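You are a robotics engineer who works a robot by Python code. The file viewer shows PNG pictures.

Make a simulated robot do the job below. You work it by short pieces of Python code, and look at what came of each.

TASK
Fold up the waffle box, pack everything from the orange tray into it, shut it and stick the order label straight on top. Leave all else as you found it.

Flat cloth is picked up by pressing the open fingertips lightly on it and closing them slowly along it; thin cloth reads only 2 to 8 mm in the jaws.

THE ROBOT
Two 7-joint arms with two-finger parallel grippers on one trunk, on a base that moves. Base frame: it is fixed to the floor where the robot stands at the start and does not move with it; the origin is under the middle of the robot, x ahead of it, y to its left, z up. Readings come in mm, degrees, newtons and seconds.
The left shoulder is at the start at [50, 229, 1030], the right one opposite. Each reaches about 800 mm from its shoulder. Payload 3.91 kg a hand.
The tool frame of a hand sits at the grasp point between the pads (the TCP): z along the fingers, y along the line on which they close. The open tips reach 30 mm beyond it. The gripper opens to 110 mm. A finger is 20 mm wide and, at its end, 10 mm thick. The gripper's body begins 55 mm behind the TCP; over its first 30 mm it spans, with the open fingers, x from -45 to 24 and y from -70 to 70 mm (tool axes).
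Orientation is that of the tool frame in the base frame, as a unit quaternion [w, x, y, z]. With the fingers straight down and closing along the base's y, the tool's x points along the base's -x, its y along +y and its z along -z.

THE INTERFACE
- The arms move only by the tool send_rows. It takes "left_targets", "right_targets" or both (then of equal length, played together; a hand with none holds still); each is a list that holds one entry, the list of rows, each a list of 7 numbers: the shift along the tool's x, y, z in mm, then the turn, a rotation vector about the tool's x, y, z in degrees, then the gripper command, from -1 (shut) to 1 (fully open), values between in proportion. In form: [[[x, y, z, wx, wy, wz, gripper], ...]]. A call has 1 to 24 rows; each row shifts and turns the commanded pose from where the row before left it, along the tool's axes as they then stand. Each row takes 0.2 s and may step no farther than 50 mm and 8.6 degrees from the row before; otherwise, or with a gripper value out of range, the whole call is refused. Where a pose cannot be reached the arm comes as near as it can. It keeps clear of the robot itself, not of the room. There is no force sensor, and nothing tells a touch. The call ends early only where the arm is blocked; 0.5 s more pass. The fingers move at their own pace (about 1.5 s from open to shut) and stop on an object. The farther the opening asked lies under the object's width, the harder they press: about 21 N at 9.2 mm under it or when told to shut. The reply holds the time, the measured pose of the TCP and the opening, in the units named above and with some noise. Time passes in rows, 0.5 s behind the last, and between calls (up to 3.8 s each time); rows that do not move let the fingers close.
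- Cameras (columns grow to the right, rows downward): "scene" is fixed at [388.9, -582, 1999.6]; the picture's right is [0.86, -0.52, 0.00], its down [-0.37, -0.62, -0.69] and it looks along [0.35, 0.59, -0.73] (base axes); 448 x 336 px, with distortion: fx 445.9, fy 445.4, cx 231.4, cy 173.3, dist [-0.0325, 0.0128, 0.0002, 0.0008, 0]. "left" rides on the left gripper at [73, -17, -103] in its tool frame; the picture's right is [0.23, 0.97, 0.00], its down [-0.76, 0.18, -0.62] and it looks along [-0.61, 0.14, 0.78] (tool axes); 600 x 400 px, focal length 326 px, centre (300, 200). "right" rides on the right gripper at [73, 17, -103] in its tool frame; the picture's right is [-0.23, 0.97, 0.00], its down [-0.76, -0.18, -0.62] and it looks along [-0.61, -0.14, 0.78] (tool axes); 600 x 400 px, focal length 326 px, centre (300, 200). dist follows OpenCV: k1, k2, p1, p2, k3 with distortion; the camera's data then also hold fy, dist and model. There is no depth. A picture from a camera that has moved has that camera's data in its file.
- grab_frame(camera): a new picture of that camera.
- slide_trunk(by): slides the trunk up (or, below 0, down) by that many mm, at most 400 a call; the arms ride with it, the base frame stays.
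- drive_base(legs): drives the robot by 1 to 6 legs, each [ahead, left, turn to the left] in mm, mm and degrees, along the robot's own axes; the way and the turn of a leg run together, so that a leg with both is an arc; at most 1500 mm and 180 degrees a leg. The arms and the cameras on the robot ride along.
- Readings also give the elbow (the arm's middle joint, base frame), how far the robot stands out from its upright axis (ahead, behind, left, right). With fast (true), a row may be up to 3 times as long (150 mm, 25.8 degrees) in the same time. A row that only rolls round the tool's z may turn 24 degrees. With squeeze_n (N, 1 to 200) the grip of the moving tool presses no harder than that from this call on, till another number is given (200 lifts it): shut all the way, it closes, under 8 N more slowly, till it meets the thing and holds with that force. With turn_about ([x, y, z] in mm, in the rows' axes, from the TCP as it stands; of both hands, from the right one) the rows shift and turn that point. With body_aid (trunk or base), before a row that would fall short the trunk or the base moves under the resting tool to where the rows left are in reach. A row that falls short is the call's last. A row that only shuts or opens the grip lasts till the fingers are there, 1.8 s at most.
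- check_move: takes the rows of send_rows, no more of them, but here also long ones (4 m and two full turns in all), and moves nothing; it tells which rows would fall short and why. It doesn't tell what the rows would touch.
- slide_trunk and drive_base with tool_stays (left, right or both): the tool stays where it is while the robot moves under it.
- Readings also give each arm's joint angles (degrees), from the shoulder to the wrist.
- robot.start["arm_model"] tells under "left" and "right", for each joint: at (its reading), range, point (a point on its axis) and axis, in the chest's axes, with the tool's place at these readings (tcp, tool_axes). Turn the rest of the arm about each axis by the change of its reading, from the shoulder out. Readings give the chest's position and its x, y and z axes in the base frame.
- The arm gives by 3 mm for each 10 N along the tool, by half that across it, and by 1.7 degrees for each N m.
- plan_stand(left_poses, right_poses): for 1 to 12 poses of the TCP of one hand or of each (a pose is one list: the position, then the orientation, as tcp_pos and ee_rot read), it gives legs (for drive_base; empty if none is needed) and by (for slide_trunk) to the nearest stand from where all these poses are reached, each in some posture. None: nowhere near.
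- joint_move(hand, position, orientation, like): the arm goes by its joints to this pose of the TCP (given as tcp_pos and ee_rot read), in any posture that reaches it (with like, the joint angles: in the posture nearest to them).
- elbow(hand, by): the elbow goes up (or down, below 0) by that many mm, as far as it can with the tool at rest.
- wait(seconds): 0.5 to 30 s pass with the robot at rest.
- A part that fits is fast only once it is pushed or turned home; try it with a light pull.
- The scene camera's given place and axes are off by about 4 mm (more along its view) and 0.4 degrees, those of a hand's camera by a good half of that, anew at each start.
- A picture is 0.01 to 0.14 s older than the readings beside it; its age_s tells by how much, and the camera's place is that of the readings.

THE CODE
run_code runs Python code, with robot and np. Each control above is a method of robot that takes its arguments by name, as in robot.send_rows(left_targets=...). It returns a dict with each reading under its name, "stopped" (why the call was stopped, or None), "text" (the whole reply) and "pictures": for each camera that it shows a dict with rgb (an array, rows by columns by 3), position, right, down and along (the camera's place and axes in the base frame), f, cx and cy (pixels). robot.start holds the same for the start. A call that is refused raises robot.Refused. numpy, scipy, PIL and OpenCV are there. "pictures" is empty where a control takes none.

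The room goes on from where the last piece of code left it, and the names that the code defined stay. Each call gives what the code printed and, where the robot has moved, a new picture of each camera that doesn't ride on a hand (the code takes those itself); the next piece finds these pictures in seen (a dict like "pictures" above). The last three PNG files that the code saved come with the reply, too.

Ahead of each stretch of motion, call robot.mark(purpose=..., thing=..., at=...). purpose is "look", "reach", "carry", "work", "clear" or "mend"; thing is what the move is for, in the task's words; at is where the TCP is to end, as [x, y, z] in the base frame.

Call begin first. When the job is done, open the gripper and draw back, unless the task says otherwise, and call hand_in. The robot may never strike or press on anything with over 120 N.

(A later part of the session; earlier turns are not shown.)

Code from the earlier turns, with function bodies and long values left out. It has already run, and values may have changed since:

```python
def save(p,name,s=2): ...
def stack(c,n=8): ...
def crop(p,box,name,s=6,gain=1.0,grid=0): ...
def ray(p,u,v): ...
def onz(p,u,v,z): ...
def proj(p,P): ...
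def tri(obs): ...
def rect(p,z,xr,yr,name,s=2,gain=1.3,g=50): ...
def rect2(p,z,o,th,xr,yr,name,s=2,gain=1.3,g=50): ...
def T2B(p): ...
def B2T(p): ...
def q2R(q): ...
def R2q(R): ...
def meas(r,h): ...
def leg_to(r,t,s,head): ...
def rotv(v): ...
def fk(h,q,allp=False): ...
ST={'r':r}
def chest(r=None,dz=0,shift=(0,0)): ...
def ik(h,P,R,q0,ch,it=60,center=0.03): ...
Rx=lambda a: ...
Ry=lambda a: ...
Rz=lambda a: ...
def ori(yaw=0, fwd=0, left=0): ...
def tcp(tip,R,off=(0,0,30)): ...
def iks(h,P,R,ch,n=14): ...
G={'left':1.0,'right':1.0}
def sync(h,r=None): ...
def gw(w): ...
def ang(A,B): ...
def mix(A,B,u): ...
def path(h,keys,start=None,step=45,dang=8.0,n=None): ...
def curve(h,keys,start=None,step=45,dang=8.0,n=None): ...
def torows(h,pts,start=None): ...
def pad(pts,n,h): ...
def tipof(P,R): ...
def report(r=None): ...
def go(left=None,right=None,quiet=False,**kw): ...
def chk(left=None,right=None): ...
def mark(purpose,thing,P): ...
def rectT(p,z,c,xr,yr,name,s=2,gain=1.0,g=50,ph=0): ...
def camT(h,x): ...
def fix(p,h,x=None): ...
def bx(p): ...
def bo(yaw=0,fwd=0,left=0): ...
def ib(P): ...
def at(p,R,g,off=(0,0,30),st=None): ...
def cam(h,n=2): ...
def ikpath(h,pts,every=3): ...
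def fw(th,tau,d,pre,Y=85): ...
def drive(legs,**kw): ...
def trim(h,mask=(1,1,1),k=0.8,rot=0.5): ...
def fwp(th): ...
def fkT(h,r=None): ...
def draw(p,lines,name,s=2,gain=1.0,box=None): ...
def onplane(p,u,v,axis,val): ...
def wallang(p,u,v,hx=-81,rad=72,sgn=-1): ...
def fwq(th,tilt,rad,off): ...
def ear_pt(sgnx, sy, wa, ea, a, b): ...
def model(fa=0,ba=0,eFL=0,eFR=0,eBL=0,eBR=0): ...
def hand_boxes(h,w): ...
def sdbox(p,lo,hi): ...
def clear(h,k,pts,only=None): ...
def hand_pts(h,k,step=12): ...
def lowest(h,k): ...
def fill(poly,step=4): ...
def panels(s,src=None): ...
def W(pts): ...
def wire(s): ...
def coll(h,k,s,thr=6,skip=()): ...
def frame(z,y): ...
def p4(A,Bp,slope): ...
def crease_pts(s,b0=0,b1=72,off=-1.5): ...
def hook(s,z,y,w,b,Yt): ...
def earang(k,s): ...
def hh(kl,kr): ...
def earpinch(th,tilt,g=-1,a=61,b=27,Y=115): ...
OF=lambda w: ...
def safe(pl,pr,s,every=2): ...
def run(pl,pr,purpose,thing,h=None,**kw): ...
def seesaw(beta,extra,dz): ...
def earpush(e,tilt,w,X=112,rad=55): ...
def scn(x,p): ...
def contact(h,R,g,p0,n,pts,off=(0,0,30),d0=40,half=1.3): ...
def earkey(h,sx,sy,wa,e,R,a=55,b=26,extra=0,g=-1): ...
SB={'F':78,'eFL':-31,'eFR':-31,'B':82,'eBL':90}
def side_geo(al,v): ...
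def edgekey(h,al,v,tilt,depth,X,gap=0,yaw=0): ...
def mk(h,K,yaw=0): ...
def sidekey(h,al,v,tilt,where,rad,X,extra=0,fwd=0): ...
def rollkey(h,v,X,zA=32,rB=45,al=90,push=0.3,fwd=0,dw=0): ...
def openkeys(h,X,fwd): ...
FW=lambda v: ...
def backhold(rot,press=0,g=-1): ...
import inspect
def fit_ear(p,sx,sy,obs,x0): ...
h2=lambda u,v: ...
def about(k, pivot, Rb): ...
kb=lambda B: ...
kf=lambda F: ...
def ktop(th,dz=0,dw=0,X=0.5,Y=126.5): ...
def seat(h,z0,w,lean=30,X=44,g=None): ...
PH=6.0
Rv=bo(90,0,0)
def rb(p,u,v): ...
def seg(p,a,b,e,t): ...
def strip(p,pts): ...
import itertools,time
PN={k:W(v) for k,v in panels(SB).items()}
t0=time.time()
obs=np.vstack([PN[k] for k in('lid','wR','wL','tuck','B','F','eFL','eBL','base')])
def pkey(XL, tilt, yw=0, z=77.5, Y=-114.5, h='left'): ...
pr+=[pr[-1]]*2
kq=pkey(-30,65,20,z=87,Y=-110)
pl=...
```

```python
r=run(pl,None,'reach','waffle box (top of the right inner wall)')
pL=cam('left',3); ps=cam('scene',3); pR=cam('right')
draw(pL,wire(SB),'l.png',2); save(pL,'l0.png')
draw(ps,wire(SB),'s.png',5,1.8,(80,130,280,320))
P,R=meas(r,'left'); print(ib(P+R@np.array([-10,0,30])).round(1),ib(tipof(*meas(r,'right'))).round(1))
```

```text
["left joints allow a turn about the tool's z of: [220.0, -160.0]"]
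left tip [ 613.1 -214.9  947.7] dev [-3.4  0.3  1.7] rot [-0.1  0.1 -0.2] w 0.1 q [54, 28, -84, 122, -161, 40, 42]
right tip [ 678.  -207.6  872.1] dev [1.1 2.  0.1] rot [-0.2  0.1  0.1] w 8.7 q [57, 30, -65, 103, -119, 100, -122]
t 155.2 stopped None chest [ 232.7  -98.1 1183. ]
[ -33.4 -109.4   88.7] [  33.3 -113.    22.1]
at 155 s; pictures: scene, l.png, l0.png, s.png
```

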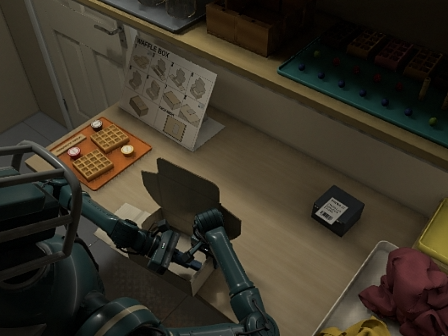

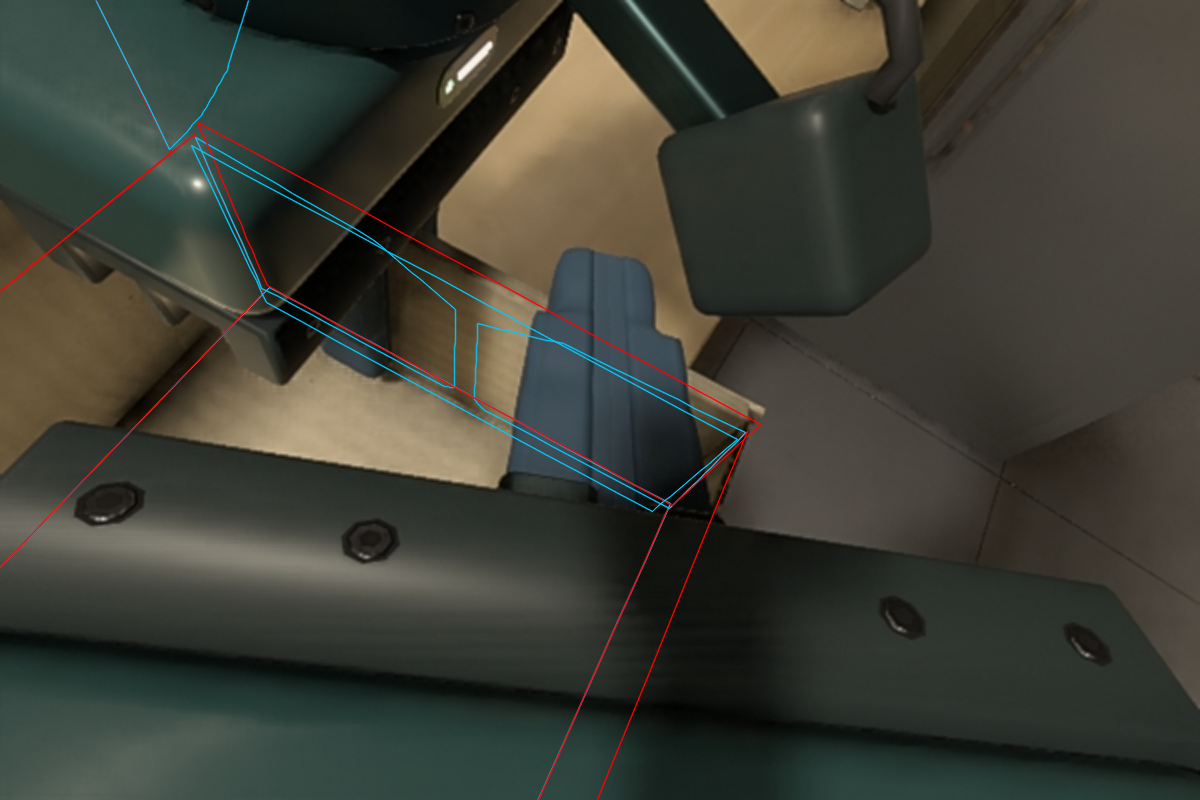

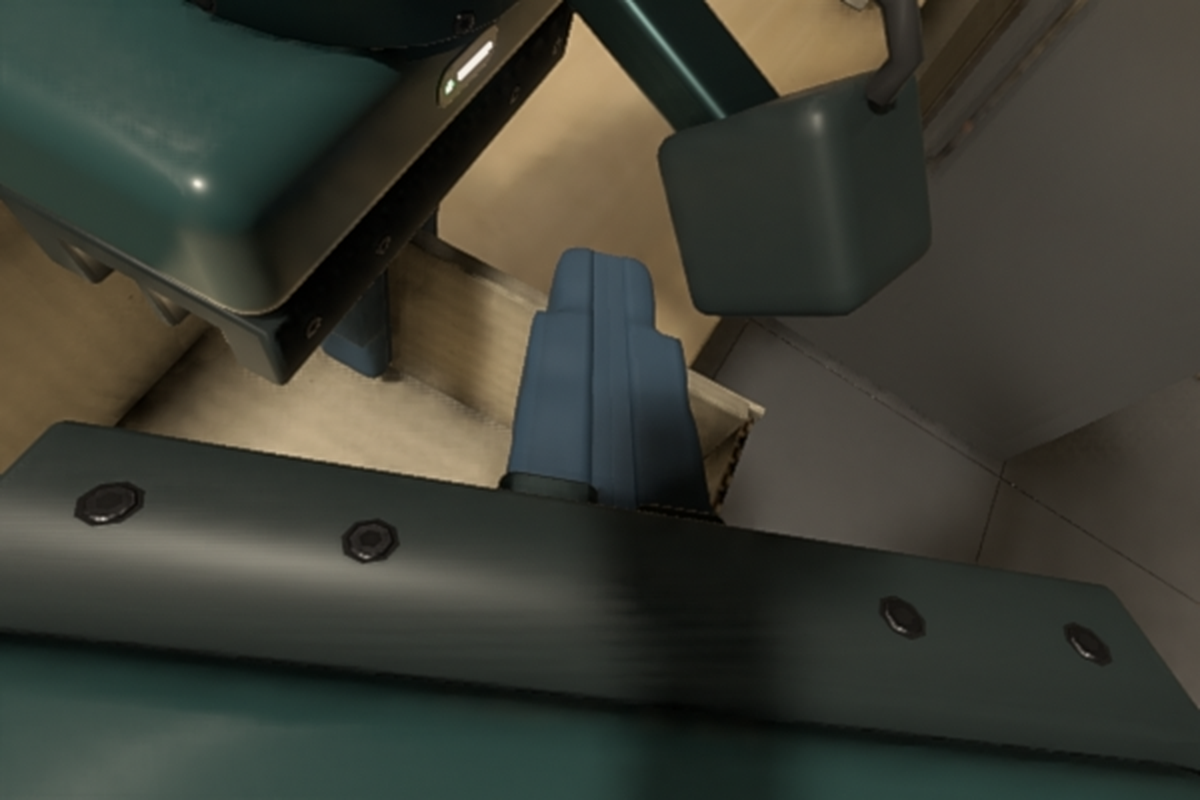

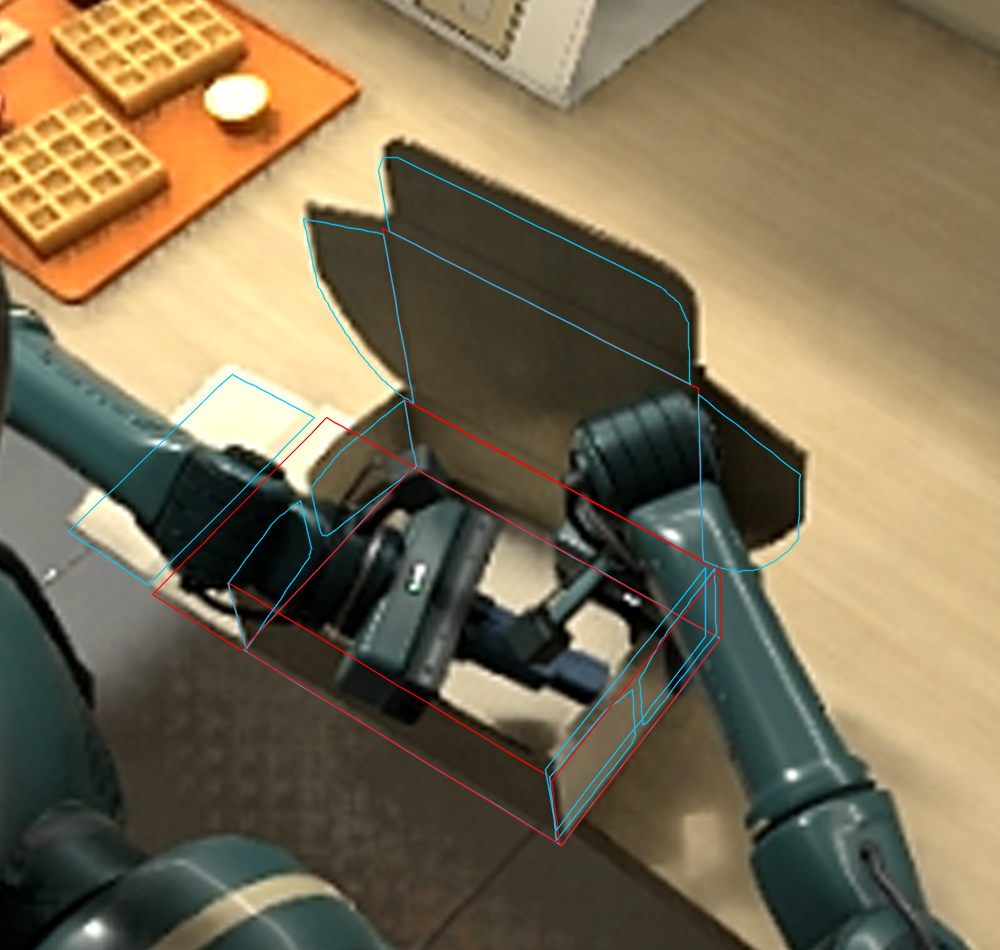

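```python
for Y in(-117,-111): print(Y,[onplane(pL,*h2(*uv),1,Y).tolist() for uv in[(440,238),(545,293),(692,371),(765,409)]])
print('H2 edge',[onplane(pL,*h2(*uv),1,-109.5).tolist() for uv in[(455,262),(535,307),(700,393),(745,419)]])
print('foot',[onplane(pL,*h2(*uv),1,-108.5).tolist() for uv in[(392,368),(450,398),(505,427)]])
crop(pL,(180,100,400,240),'c.png',6,1.4,grid=10)
```

```text
-117 [[9.8, -117.0, 81.8], [-19.4, -117.0, 82.3], [-59.9, -117.0, 82.6], [-79.6, -117.0, 83.1]]
-111 [[6.0, -111.0, 90.7], [-21.3, -111.0, 91.2], [-59.0, -111.0, 91.5], [-77.4, -111.0, 92.0]]
H2 edge [[1.1, -109.5, 87.1], [-20.2, -109.5, 86.4], [-63.3, -109.5, 87.4], [-75.3, -109.5, 86.7]]
foot [[23.5, -108.5, 12.9], [1.5, -108.5, 14.0], [-19.2, -108.5, 14.6]]
at 155 s; pictures: c.png
```

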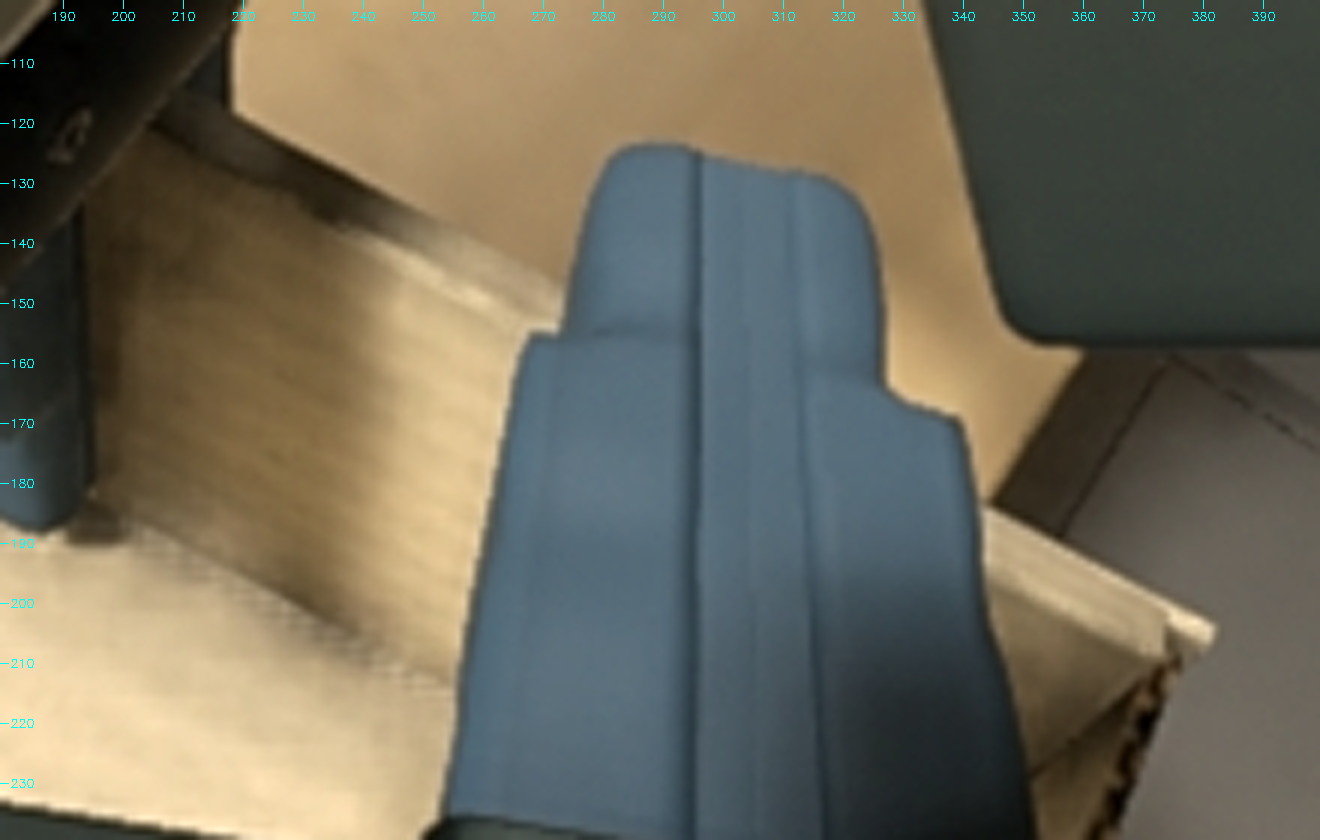

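```python
pr=[seat('right',17,9.6,3,32,g=-1),seat('right',13.5,9.6,3,32,g=-1)]+[seat('right',13.5,9.6,3,32,g=-1)]*2+[seat('right',z,9.6,3,32,g=-1) for z in(12.5,11.5,10.5)]
pl=[pkey(-30,65,20,z=z,Y=Y) for z,Y in((87,-110.5),(84,-110.7),(79,-110.7),(76,-110.7),(73,-111.3),(70,-112),(67,-112.6))]
safe(pl,pr,SB,1)
r=run(pl,pr,'work','waffle box (top of the right inner wall)')
pL=cam('left',3); pR=cam('right',3)
P,R=meas(r,'left'); print(ib(P+R@np.array([-10,0,30])).round(1),ib(tipof(*meas(r,'right'))).round(1))
crop(pL,(180,100,400,240),'c.png',6,1.4,grid=10); save(pR,'r0.png')
```

```text
rows 7 hand-hand 7.5 low {'left': 67.0, 'right': 10.0} near {('right', 'eBR'): (-0.3, 'f-', 0), ('right', 'oR'): (-3.3, 'f-', 0), ('right', 'iR'): (-3.7, 'f+', 0), ('left', 'oR'): (-0.8, 'f+', 6), ('left', 'iR'): (-4.5, 'f+', 6), ('left', 'F'): (-1.4, 'body', 6), ('left', 'eFR'): (-1.5, 'f+', 6)}
["left joints allow a turn about the tool's z of: [210.0, -140.0]", "right joints allow a turn about the tool's z of: [310.0, -50.0]"]
left tip [ 613.9 -220.   936.4] dev [-3.  -2.1  9.7] rot [-1.  -0.9 -0.4] w 0.1 q [46, 27, -79, 120, -161, 39, 34]
right tip [ 677.9 -208.8  863. ] dev [1.1 0.7 2.5] rot [-0.1  0.1  0.1] w 8.8 q [56, 31, -66, 102, -120, 99, -123]
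t 157.0 stopped None chest [ 230.5  -98.4 1183.5]
[ -33.  -114.8   77.2] [  33.1 -114.2   13. ]
at 157 s; pictures: scene, c.png, r0.png
```

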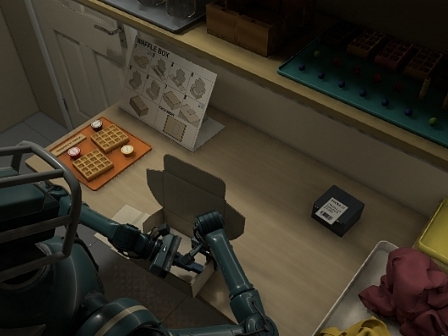

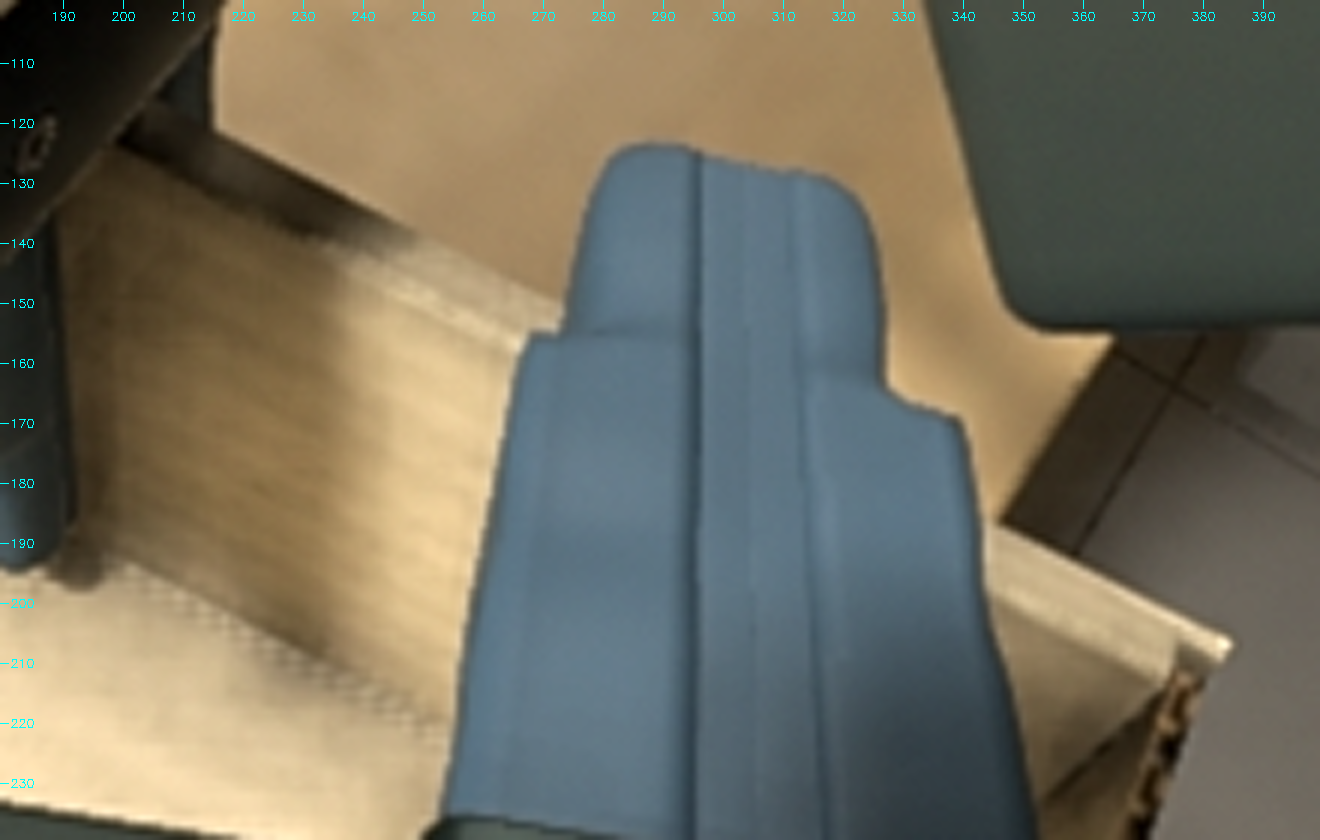

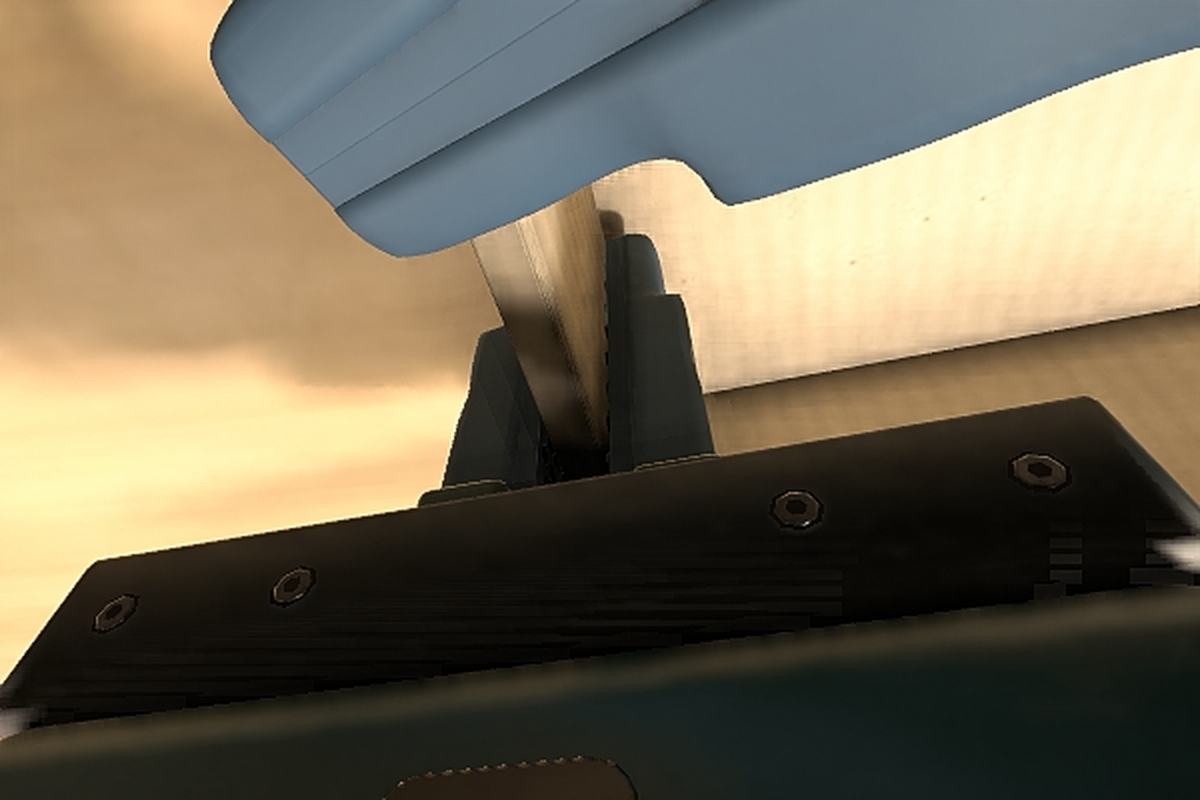

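```python
ps=cam('scene',4)
draw(ps,wire(dict(SB,B=86,F=88)),'s.png',5,1.8,(80,130,280,320))
draw(pL,wire(dict(SB,B=86,F=88)),'l.png',2,1.3)
for nm,uv,Y in(('outer top',(385,207),-118.3),('H2',(373,214),-110),('front top',(377,212),-113)):
    print(nm,onplane(pL,*uv,1,Y))
pL=cam('left',10); crop(pL,(335,175,395,255),'c.png',12,1.3,grid=10)
```

```text
outer top [ -81.3 -118.3   75.2]
H2 [ -76.7 -110.    77.9]
front top [ -78.4 -113.    76.3]
at 157 s; pictures: s.png, l.png, c.png
```

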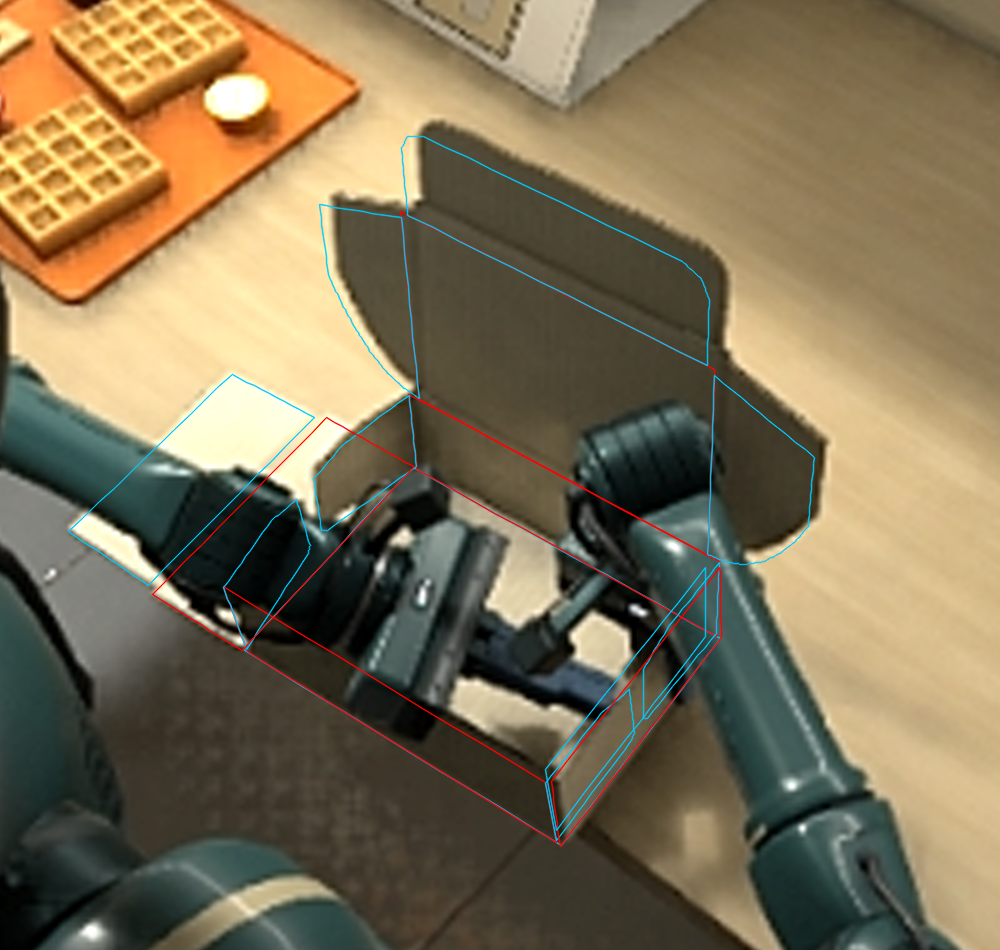

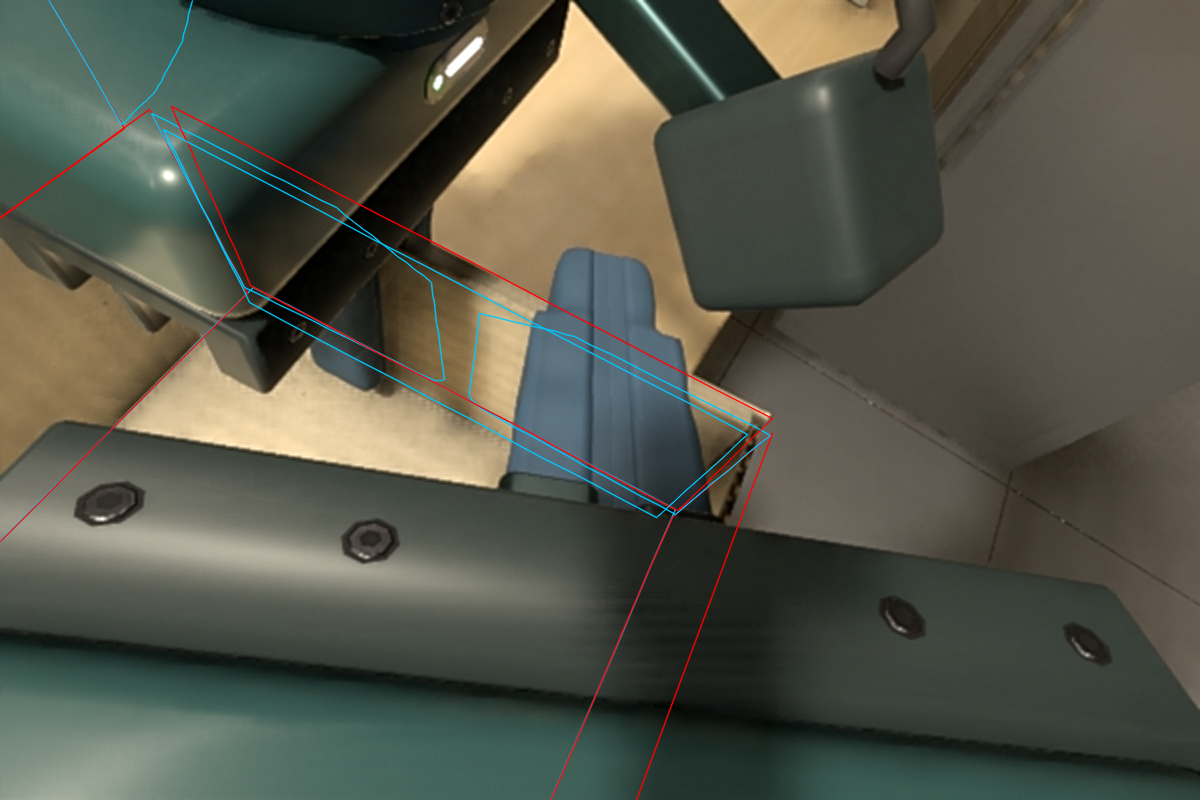

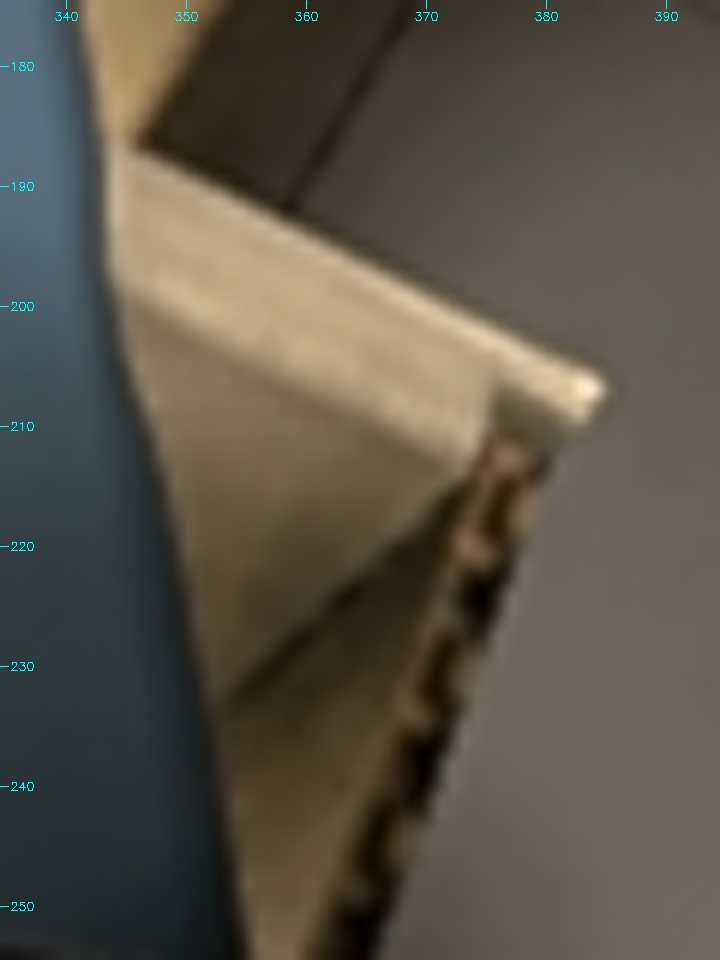

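```python
pr=[seat('right',11.5,9.6,3,32,g=gw(9.0))]*3
pl=[pkey(-30,65,20,z=z,Y=Y) for z,Y in((68,-111),(68,-109.5),(66.5,-109))]
r=run(pl,pr,'work','waffle box (top of the right inner wall)',squeeze_n=200)
pL=cam('left',6); ps=cam('scene',3)
P,R=meas(r,'left'); print(ib(P+R@np.array([-10,0,30])).round(1),ib(tipof(*meas(r,'right'))).round(1))
crop(pL,(180,100,400,260),'c.png',6,1.4,grid=10); draw(ps,wire(dict(SB,B=86,F=88)),'s.png',5,1.8,(80,130,280,320))
```

```text
["left joints allow a turn about the tool's z of: [210.0, -140.0]", "right joints allow a turn about the tool's z of: [310.0, -50.0]"]
left tip [ 613.8 -219.5  935.9] dev [-2.7 -5.   9.6] rot [-1.4 -1.  -0.5] w 0.1 q [46, 28, -79, 120, -161, 38, 34]
right tip [ 678.1 -209.5  860.5] dev [ 1.3  0.1 -1. ] rot [-0.2  0.1  0.1] w 9.3 q [56, 30, -66, 103, -120, 99, -123]
t 158.0 stopped None chest [ 232.6  -98.5 1182.5]
[ -33.1 -114.3   76.8] [  33.3 -114.8   10.5]
at 158 s; pictures: scene, c.png, s.png
```

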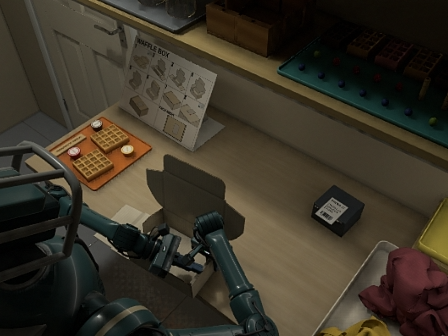

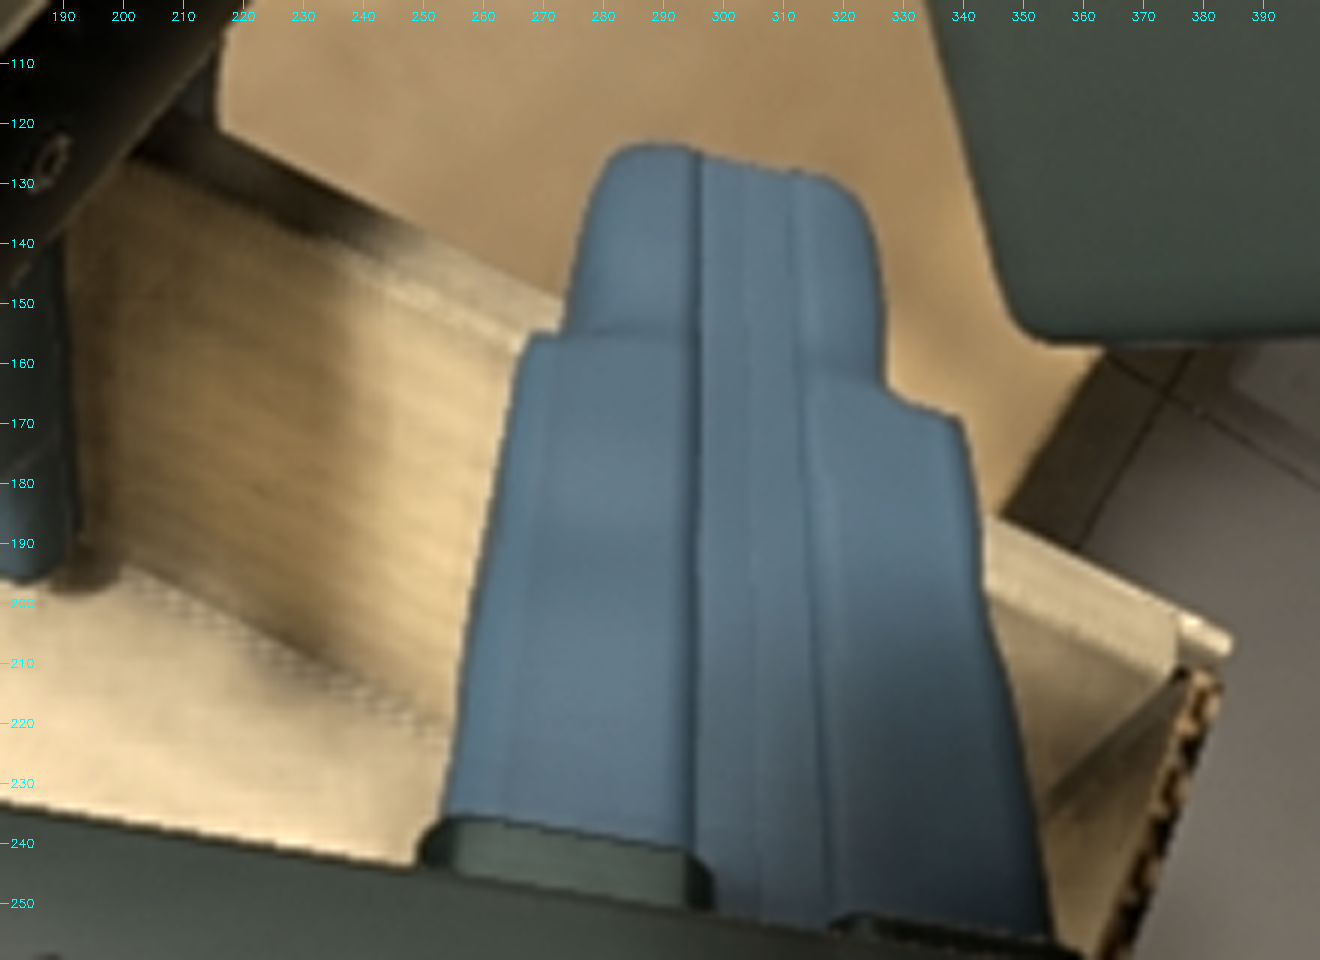

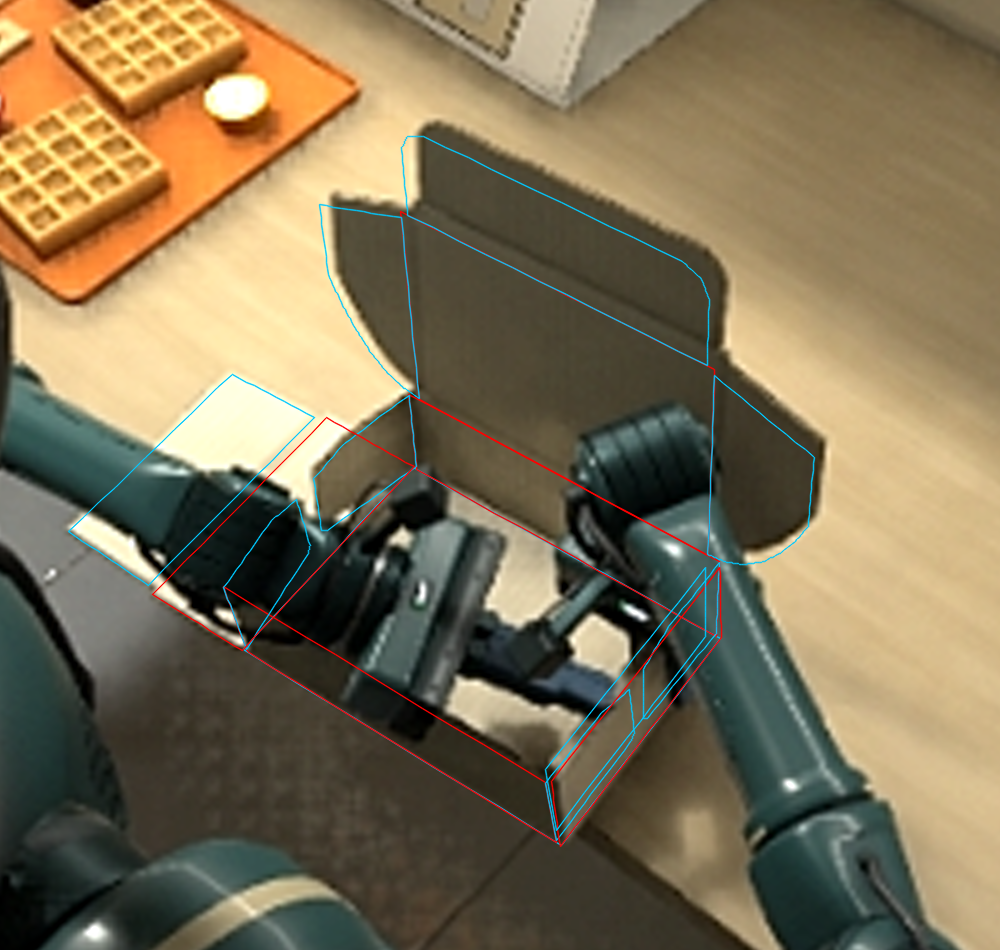

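```python
g76=gw(76)
pl=[pkey(-30,65,20,z=76,Y=-111)]; 
pl+=curve('left',[pkey(-30,65,20,z=89,Y=-108),at([-26,-30,104],Rz(PH)@Rz(15)@ori(90,0,-52),gw(30)),at([-6,95,102],bo(93,0,-12),g76),at([2,127.5,86],Rv,g76)],start=pl[0])
safe(pl[2:],None,dict(SB,B=84),1)
r=run(pl,None,'mend','waffle box (tops of both left ears)')
pL=cam('left'); SB.update(B=84,F=88,lid=-1); draw(pL,wire(SB),'l.png',2)
print(ib(tipof(*meas(r,'left'))).round(1))
```

```text
rows 9 hand-hand 3.9 low {'left': 86.0, 'right': 1000000000.0} near {}
["left joints allow a turn about the tool's z of: [160.0, -180.0]"]
left tip [618.4  25.4 938.8] dev [-3.3 -3.   2.8] rot [ 0.3 -0.   0.1] w 76.4 q [89, 39, -93, 117, -93, 87, -6]
right tip [ 678.4 -209.1  860.8] dev [ 1.6  0.4 -0.7] rot [-0.1  0.2  0.1] w 9.2 q [56, 30, -66, 103, -120, 99, -123]
t 160.6 stopped None chest [ 232.   -97.9 1181.4]
[ -1.6 125.   88.8]
at 161 s; pictures: scene, l.png
```

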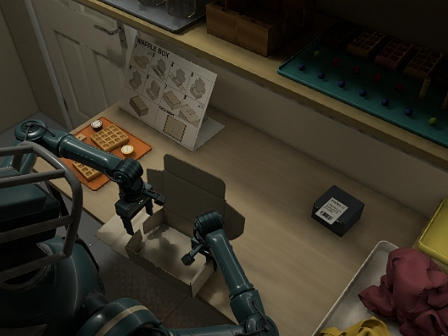

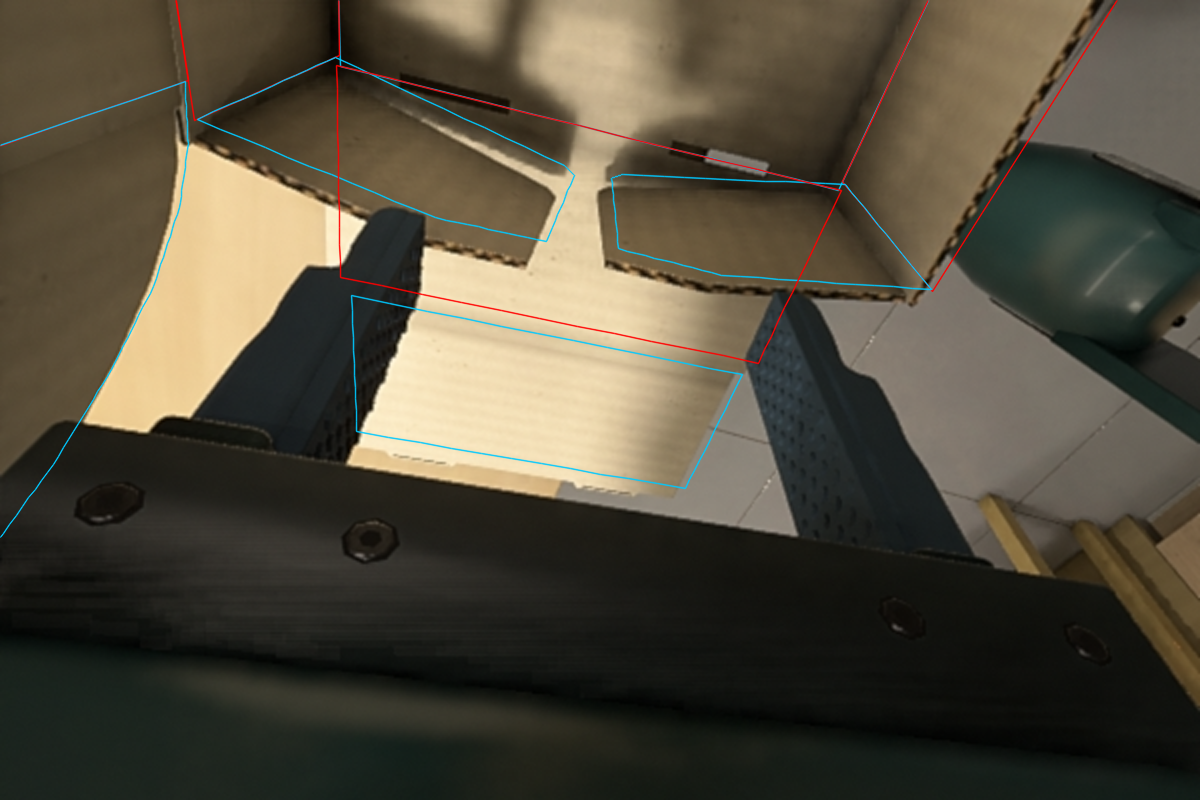

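```python
trim('left',k=0.9)
pl=[at([3.5,129,z],Rv,gw(w)) for z,w in((78,76),(71,76),(68,76),(67.5,76),(67,71),(66.5,66),(66,61),(66,56))]
r=run(pl,None,'mend','waffle box (front and back walls)')
pr=path('right',[seat('right',11.5,12,3,32),seat('right',15,12,16,32),seat('right',17,12,29,32),seat('right',17,9.6,29,32,g=gw(8.6))])
r=run(None,pr,'work','waffle box (right side wall)')
pL=cam('left'); SB.update(B=90,F=91,lid=0); draw(pL,wire(SB),'l.png',2)
pR=cam('right',3); save(pR,'r0.png'); crop(pR,(0,0,170,130),'r1.png',6,1.1,grid=10)
print(ib(tipof(*meas(r,'left'))).round(1),ib(tipof(*meas(r,'right'))).round(1))
```

```text
["left joints allow a turn about the tool's z of: [160.0, -180.0]"]
left tip [623.3  30.4 918. ] dev [0.1 0.5 2. ] rot [-0.  -0.3 -0. ] w 56.8 q [87, 40, -95, 116, -95, 85, -8]
right tip [ 678.  -209.1  860.8] dev [ 1.2  0.5 -0.7] rot [-0.1  0.1  0.1] w 9.2 q [56, 30, -66, 103, -120, 99, -123]
t 162.8 stopped None chest [ 231.4  -98.  1181.4]
["right joints allow a turn about the tool's z of: [310.0, -110.0]"]
left tip [623.5  30.2 917.9] dev [0.4 0.3 1.9] rot [-0.1 -0.2  0.2] w 56.0 q [87, 40, -95, 116, -95, 85, -8]
right tip [ 677.4 -207.6  868.2] dev [0.6 2.  1.2] rot [-0.2  0.  -0. ] w 8.8 q [51, 39, -72, 122, -147, 88, -111]
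t 164.6 stopped None chest [ 231.5  -97.9 1181.4]
[  4.  129.2  67.9] [  32.8 -112.9   18.2]
at 165 s; pictures: scene, l.png, r0.png, r1.png
```

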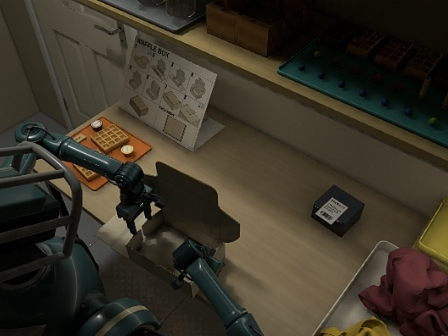

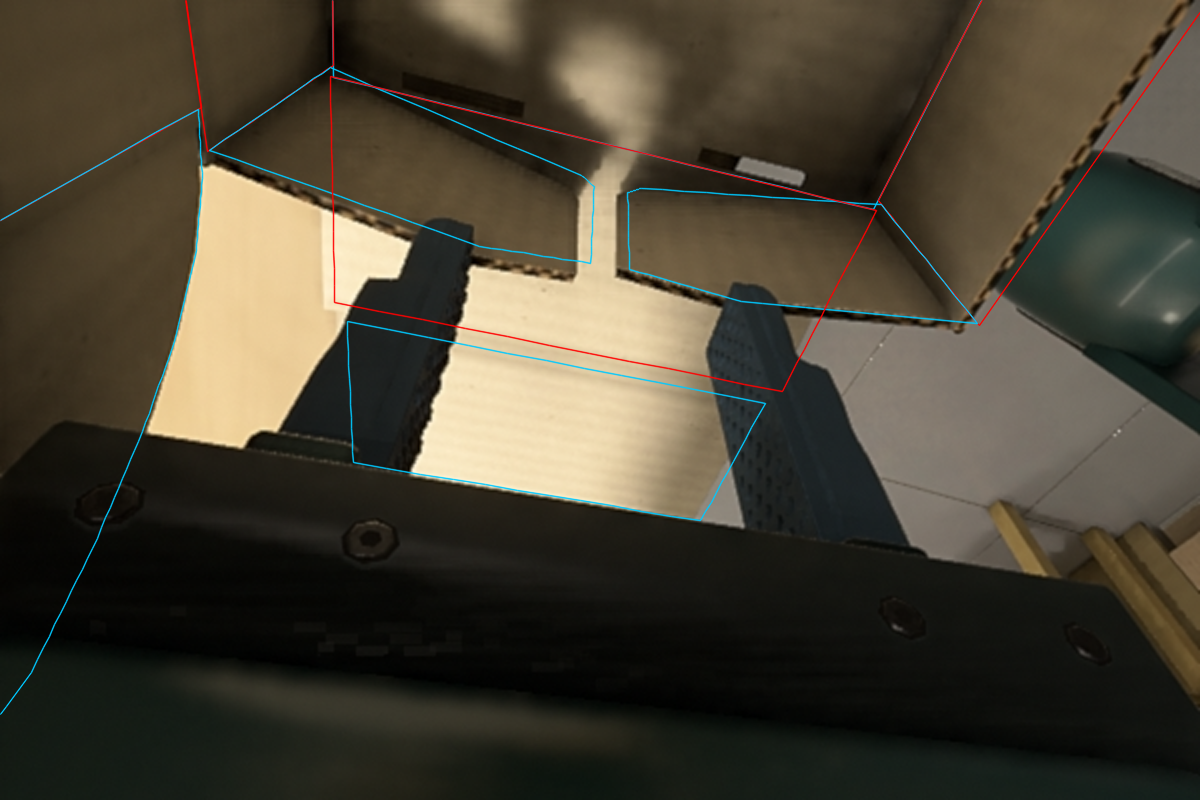

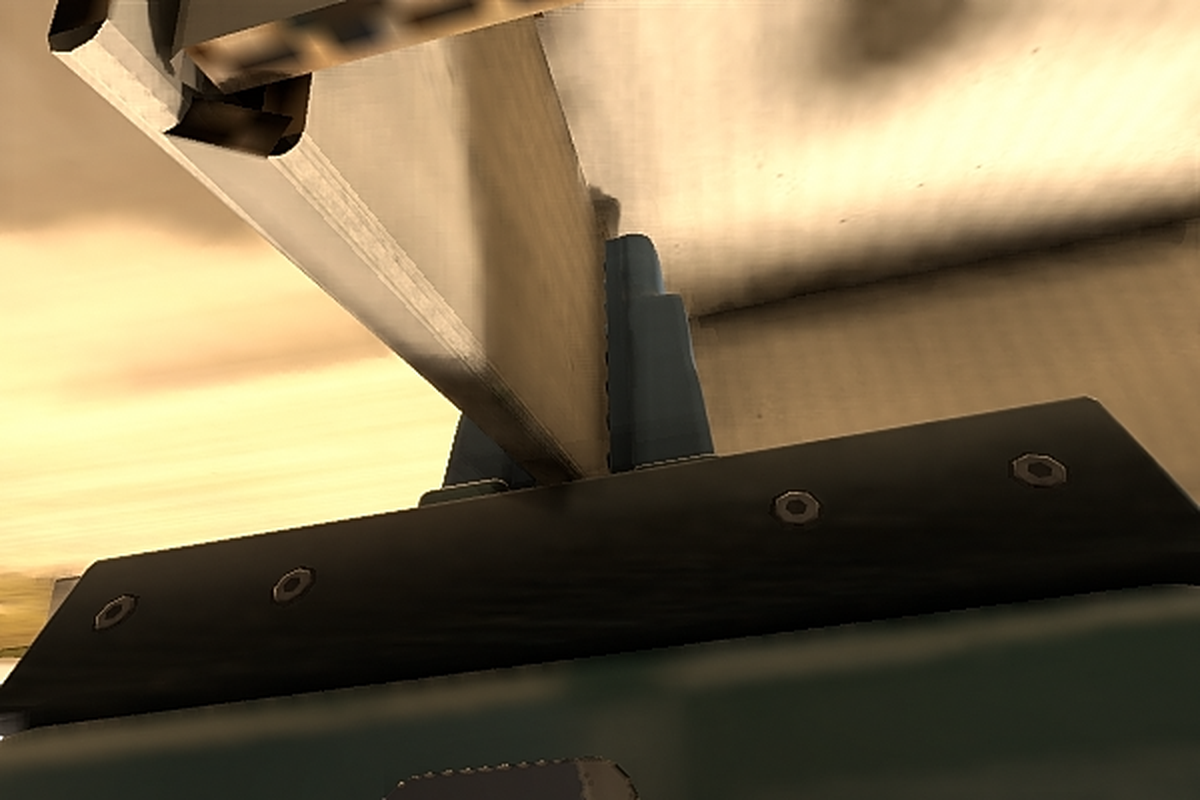

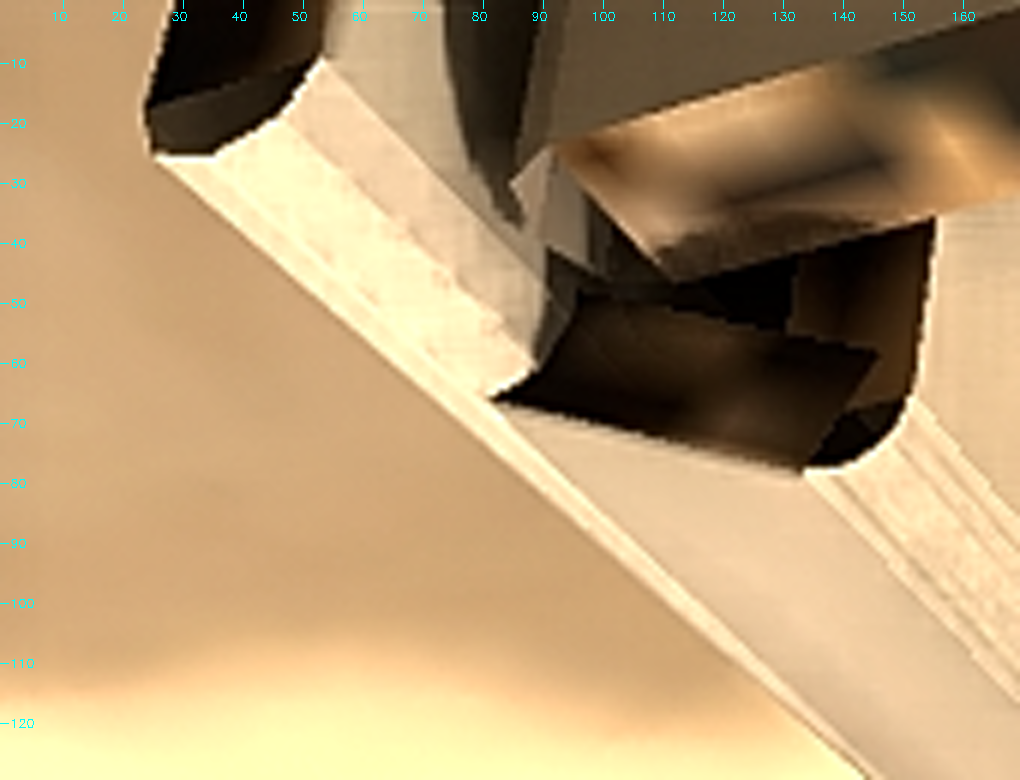

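```python
print(strip(pR,[(81,66),(133.5,78.5)]))
def s2(z,g,dY=1.0): 
    k=seat('right',z,9.6,29,32,g=g); return (k[0]+Rz(PH)@np.array([0,dY,0]),k[1],k[2])
pr=[s2(z,gw(8.6)) for z in(13,9,5,2)]
r=run(None,pr,'work','waffle box (right side wall)')
pR=cam('right',3); save(pR,'r0.png'); crop(pR,(0,0,170,130),'r1.png',6,1.1,grid=10)
print(ib(tipof(*meas(r,'right'))).round(1))
```

```text
(29.1, [array([-114.5,   76.9]), array([-109.3,   79.8])])
["right joints allow a turn about the tool's z of: [300.0, -110.0]"]
left tip [623.4  30.1 918. ] dev [0.2 0.3 2. ] rot [-0.2 -0.3  0.2] w 56.1 q [87, 40, -95, 116, -95, 85, -8]
right tip [ 676.  -207.4  861.2] dev [-0.4  0.8  9.4] rot [0.6 0.8 0. ] w 18.0 q [50, 39, -72, 121, -146, 87, -111]
t 166.3 stopped None chest [ 230.9  -98.4 1181.3]
[  31.4 -112.6   11.2]
at 166 s; pictures: scene, r0.png, r1.png
```

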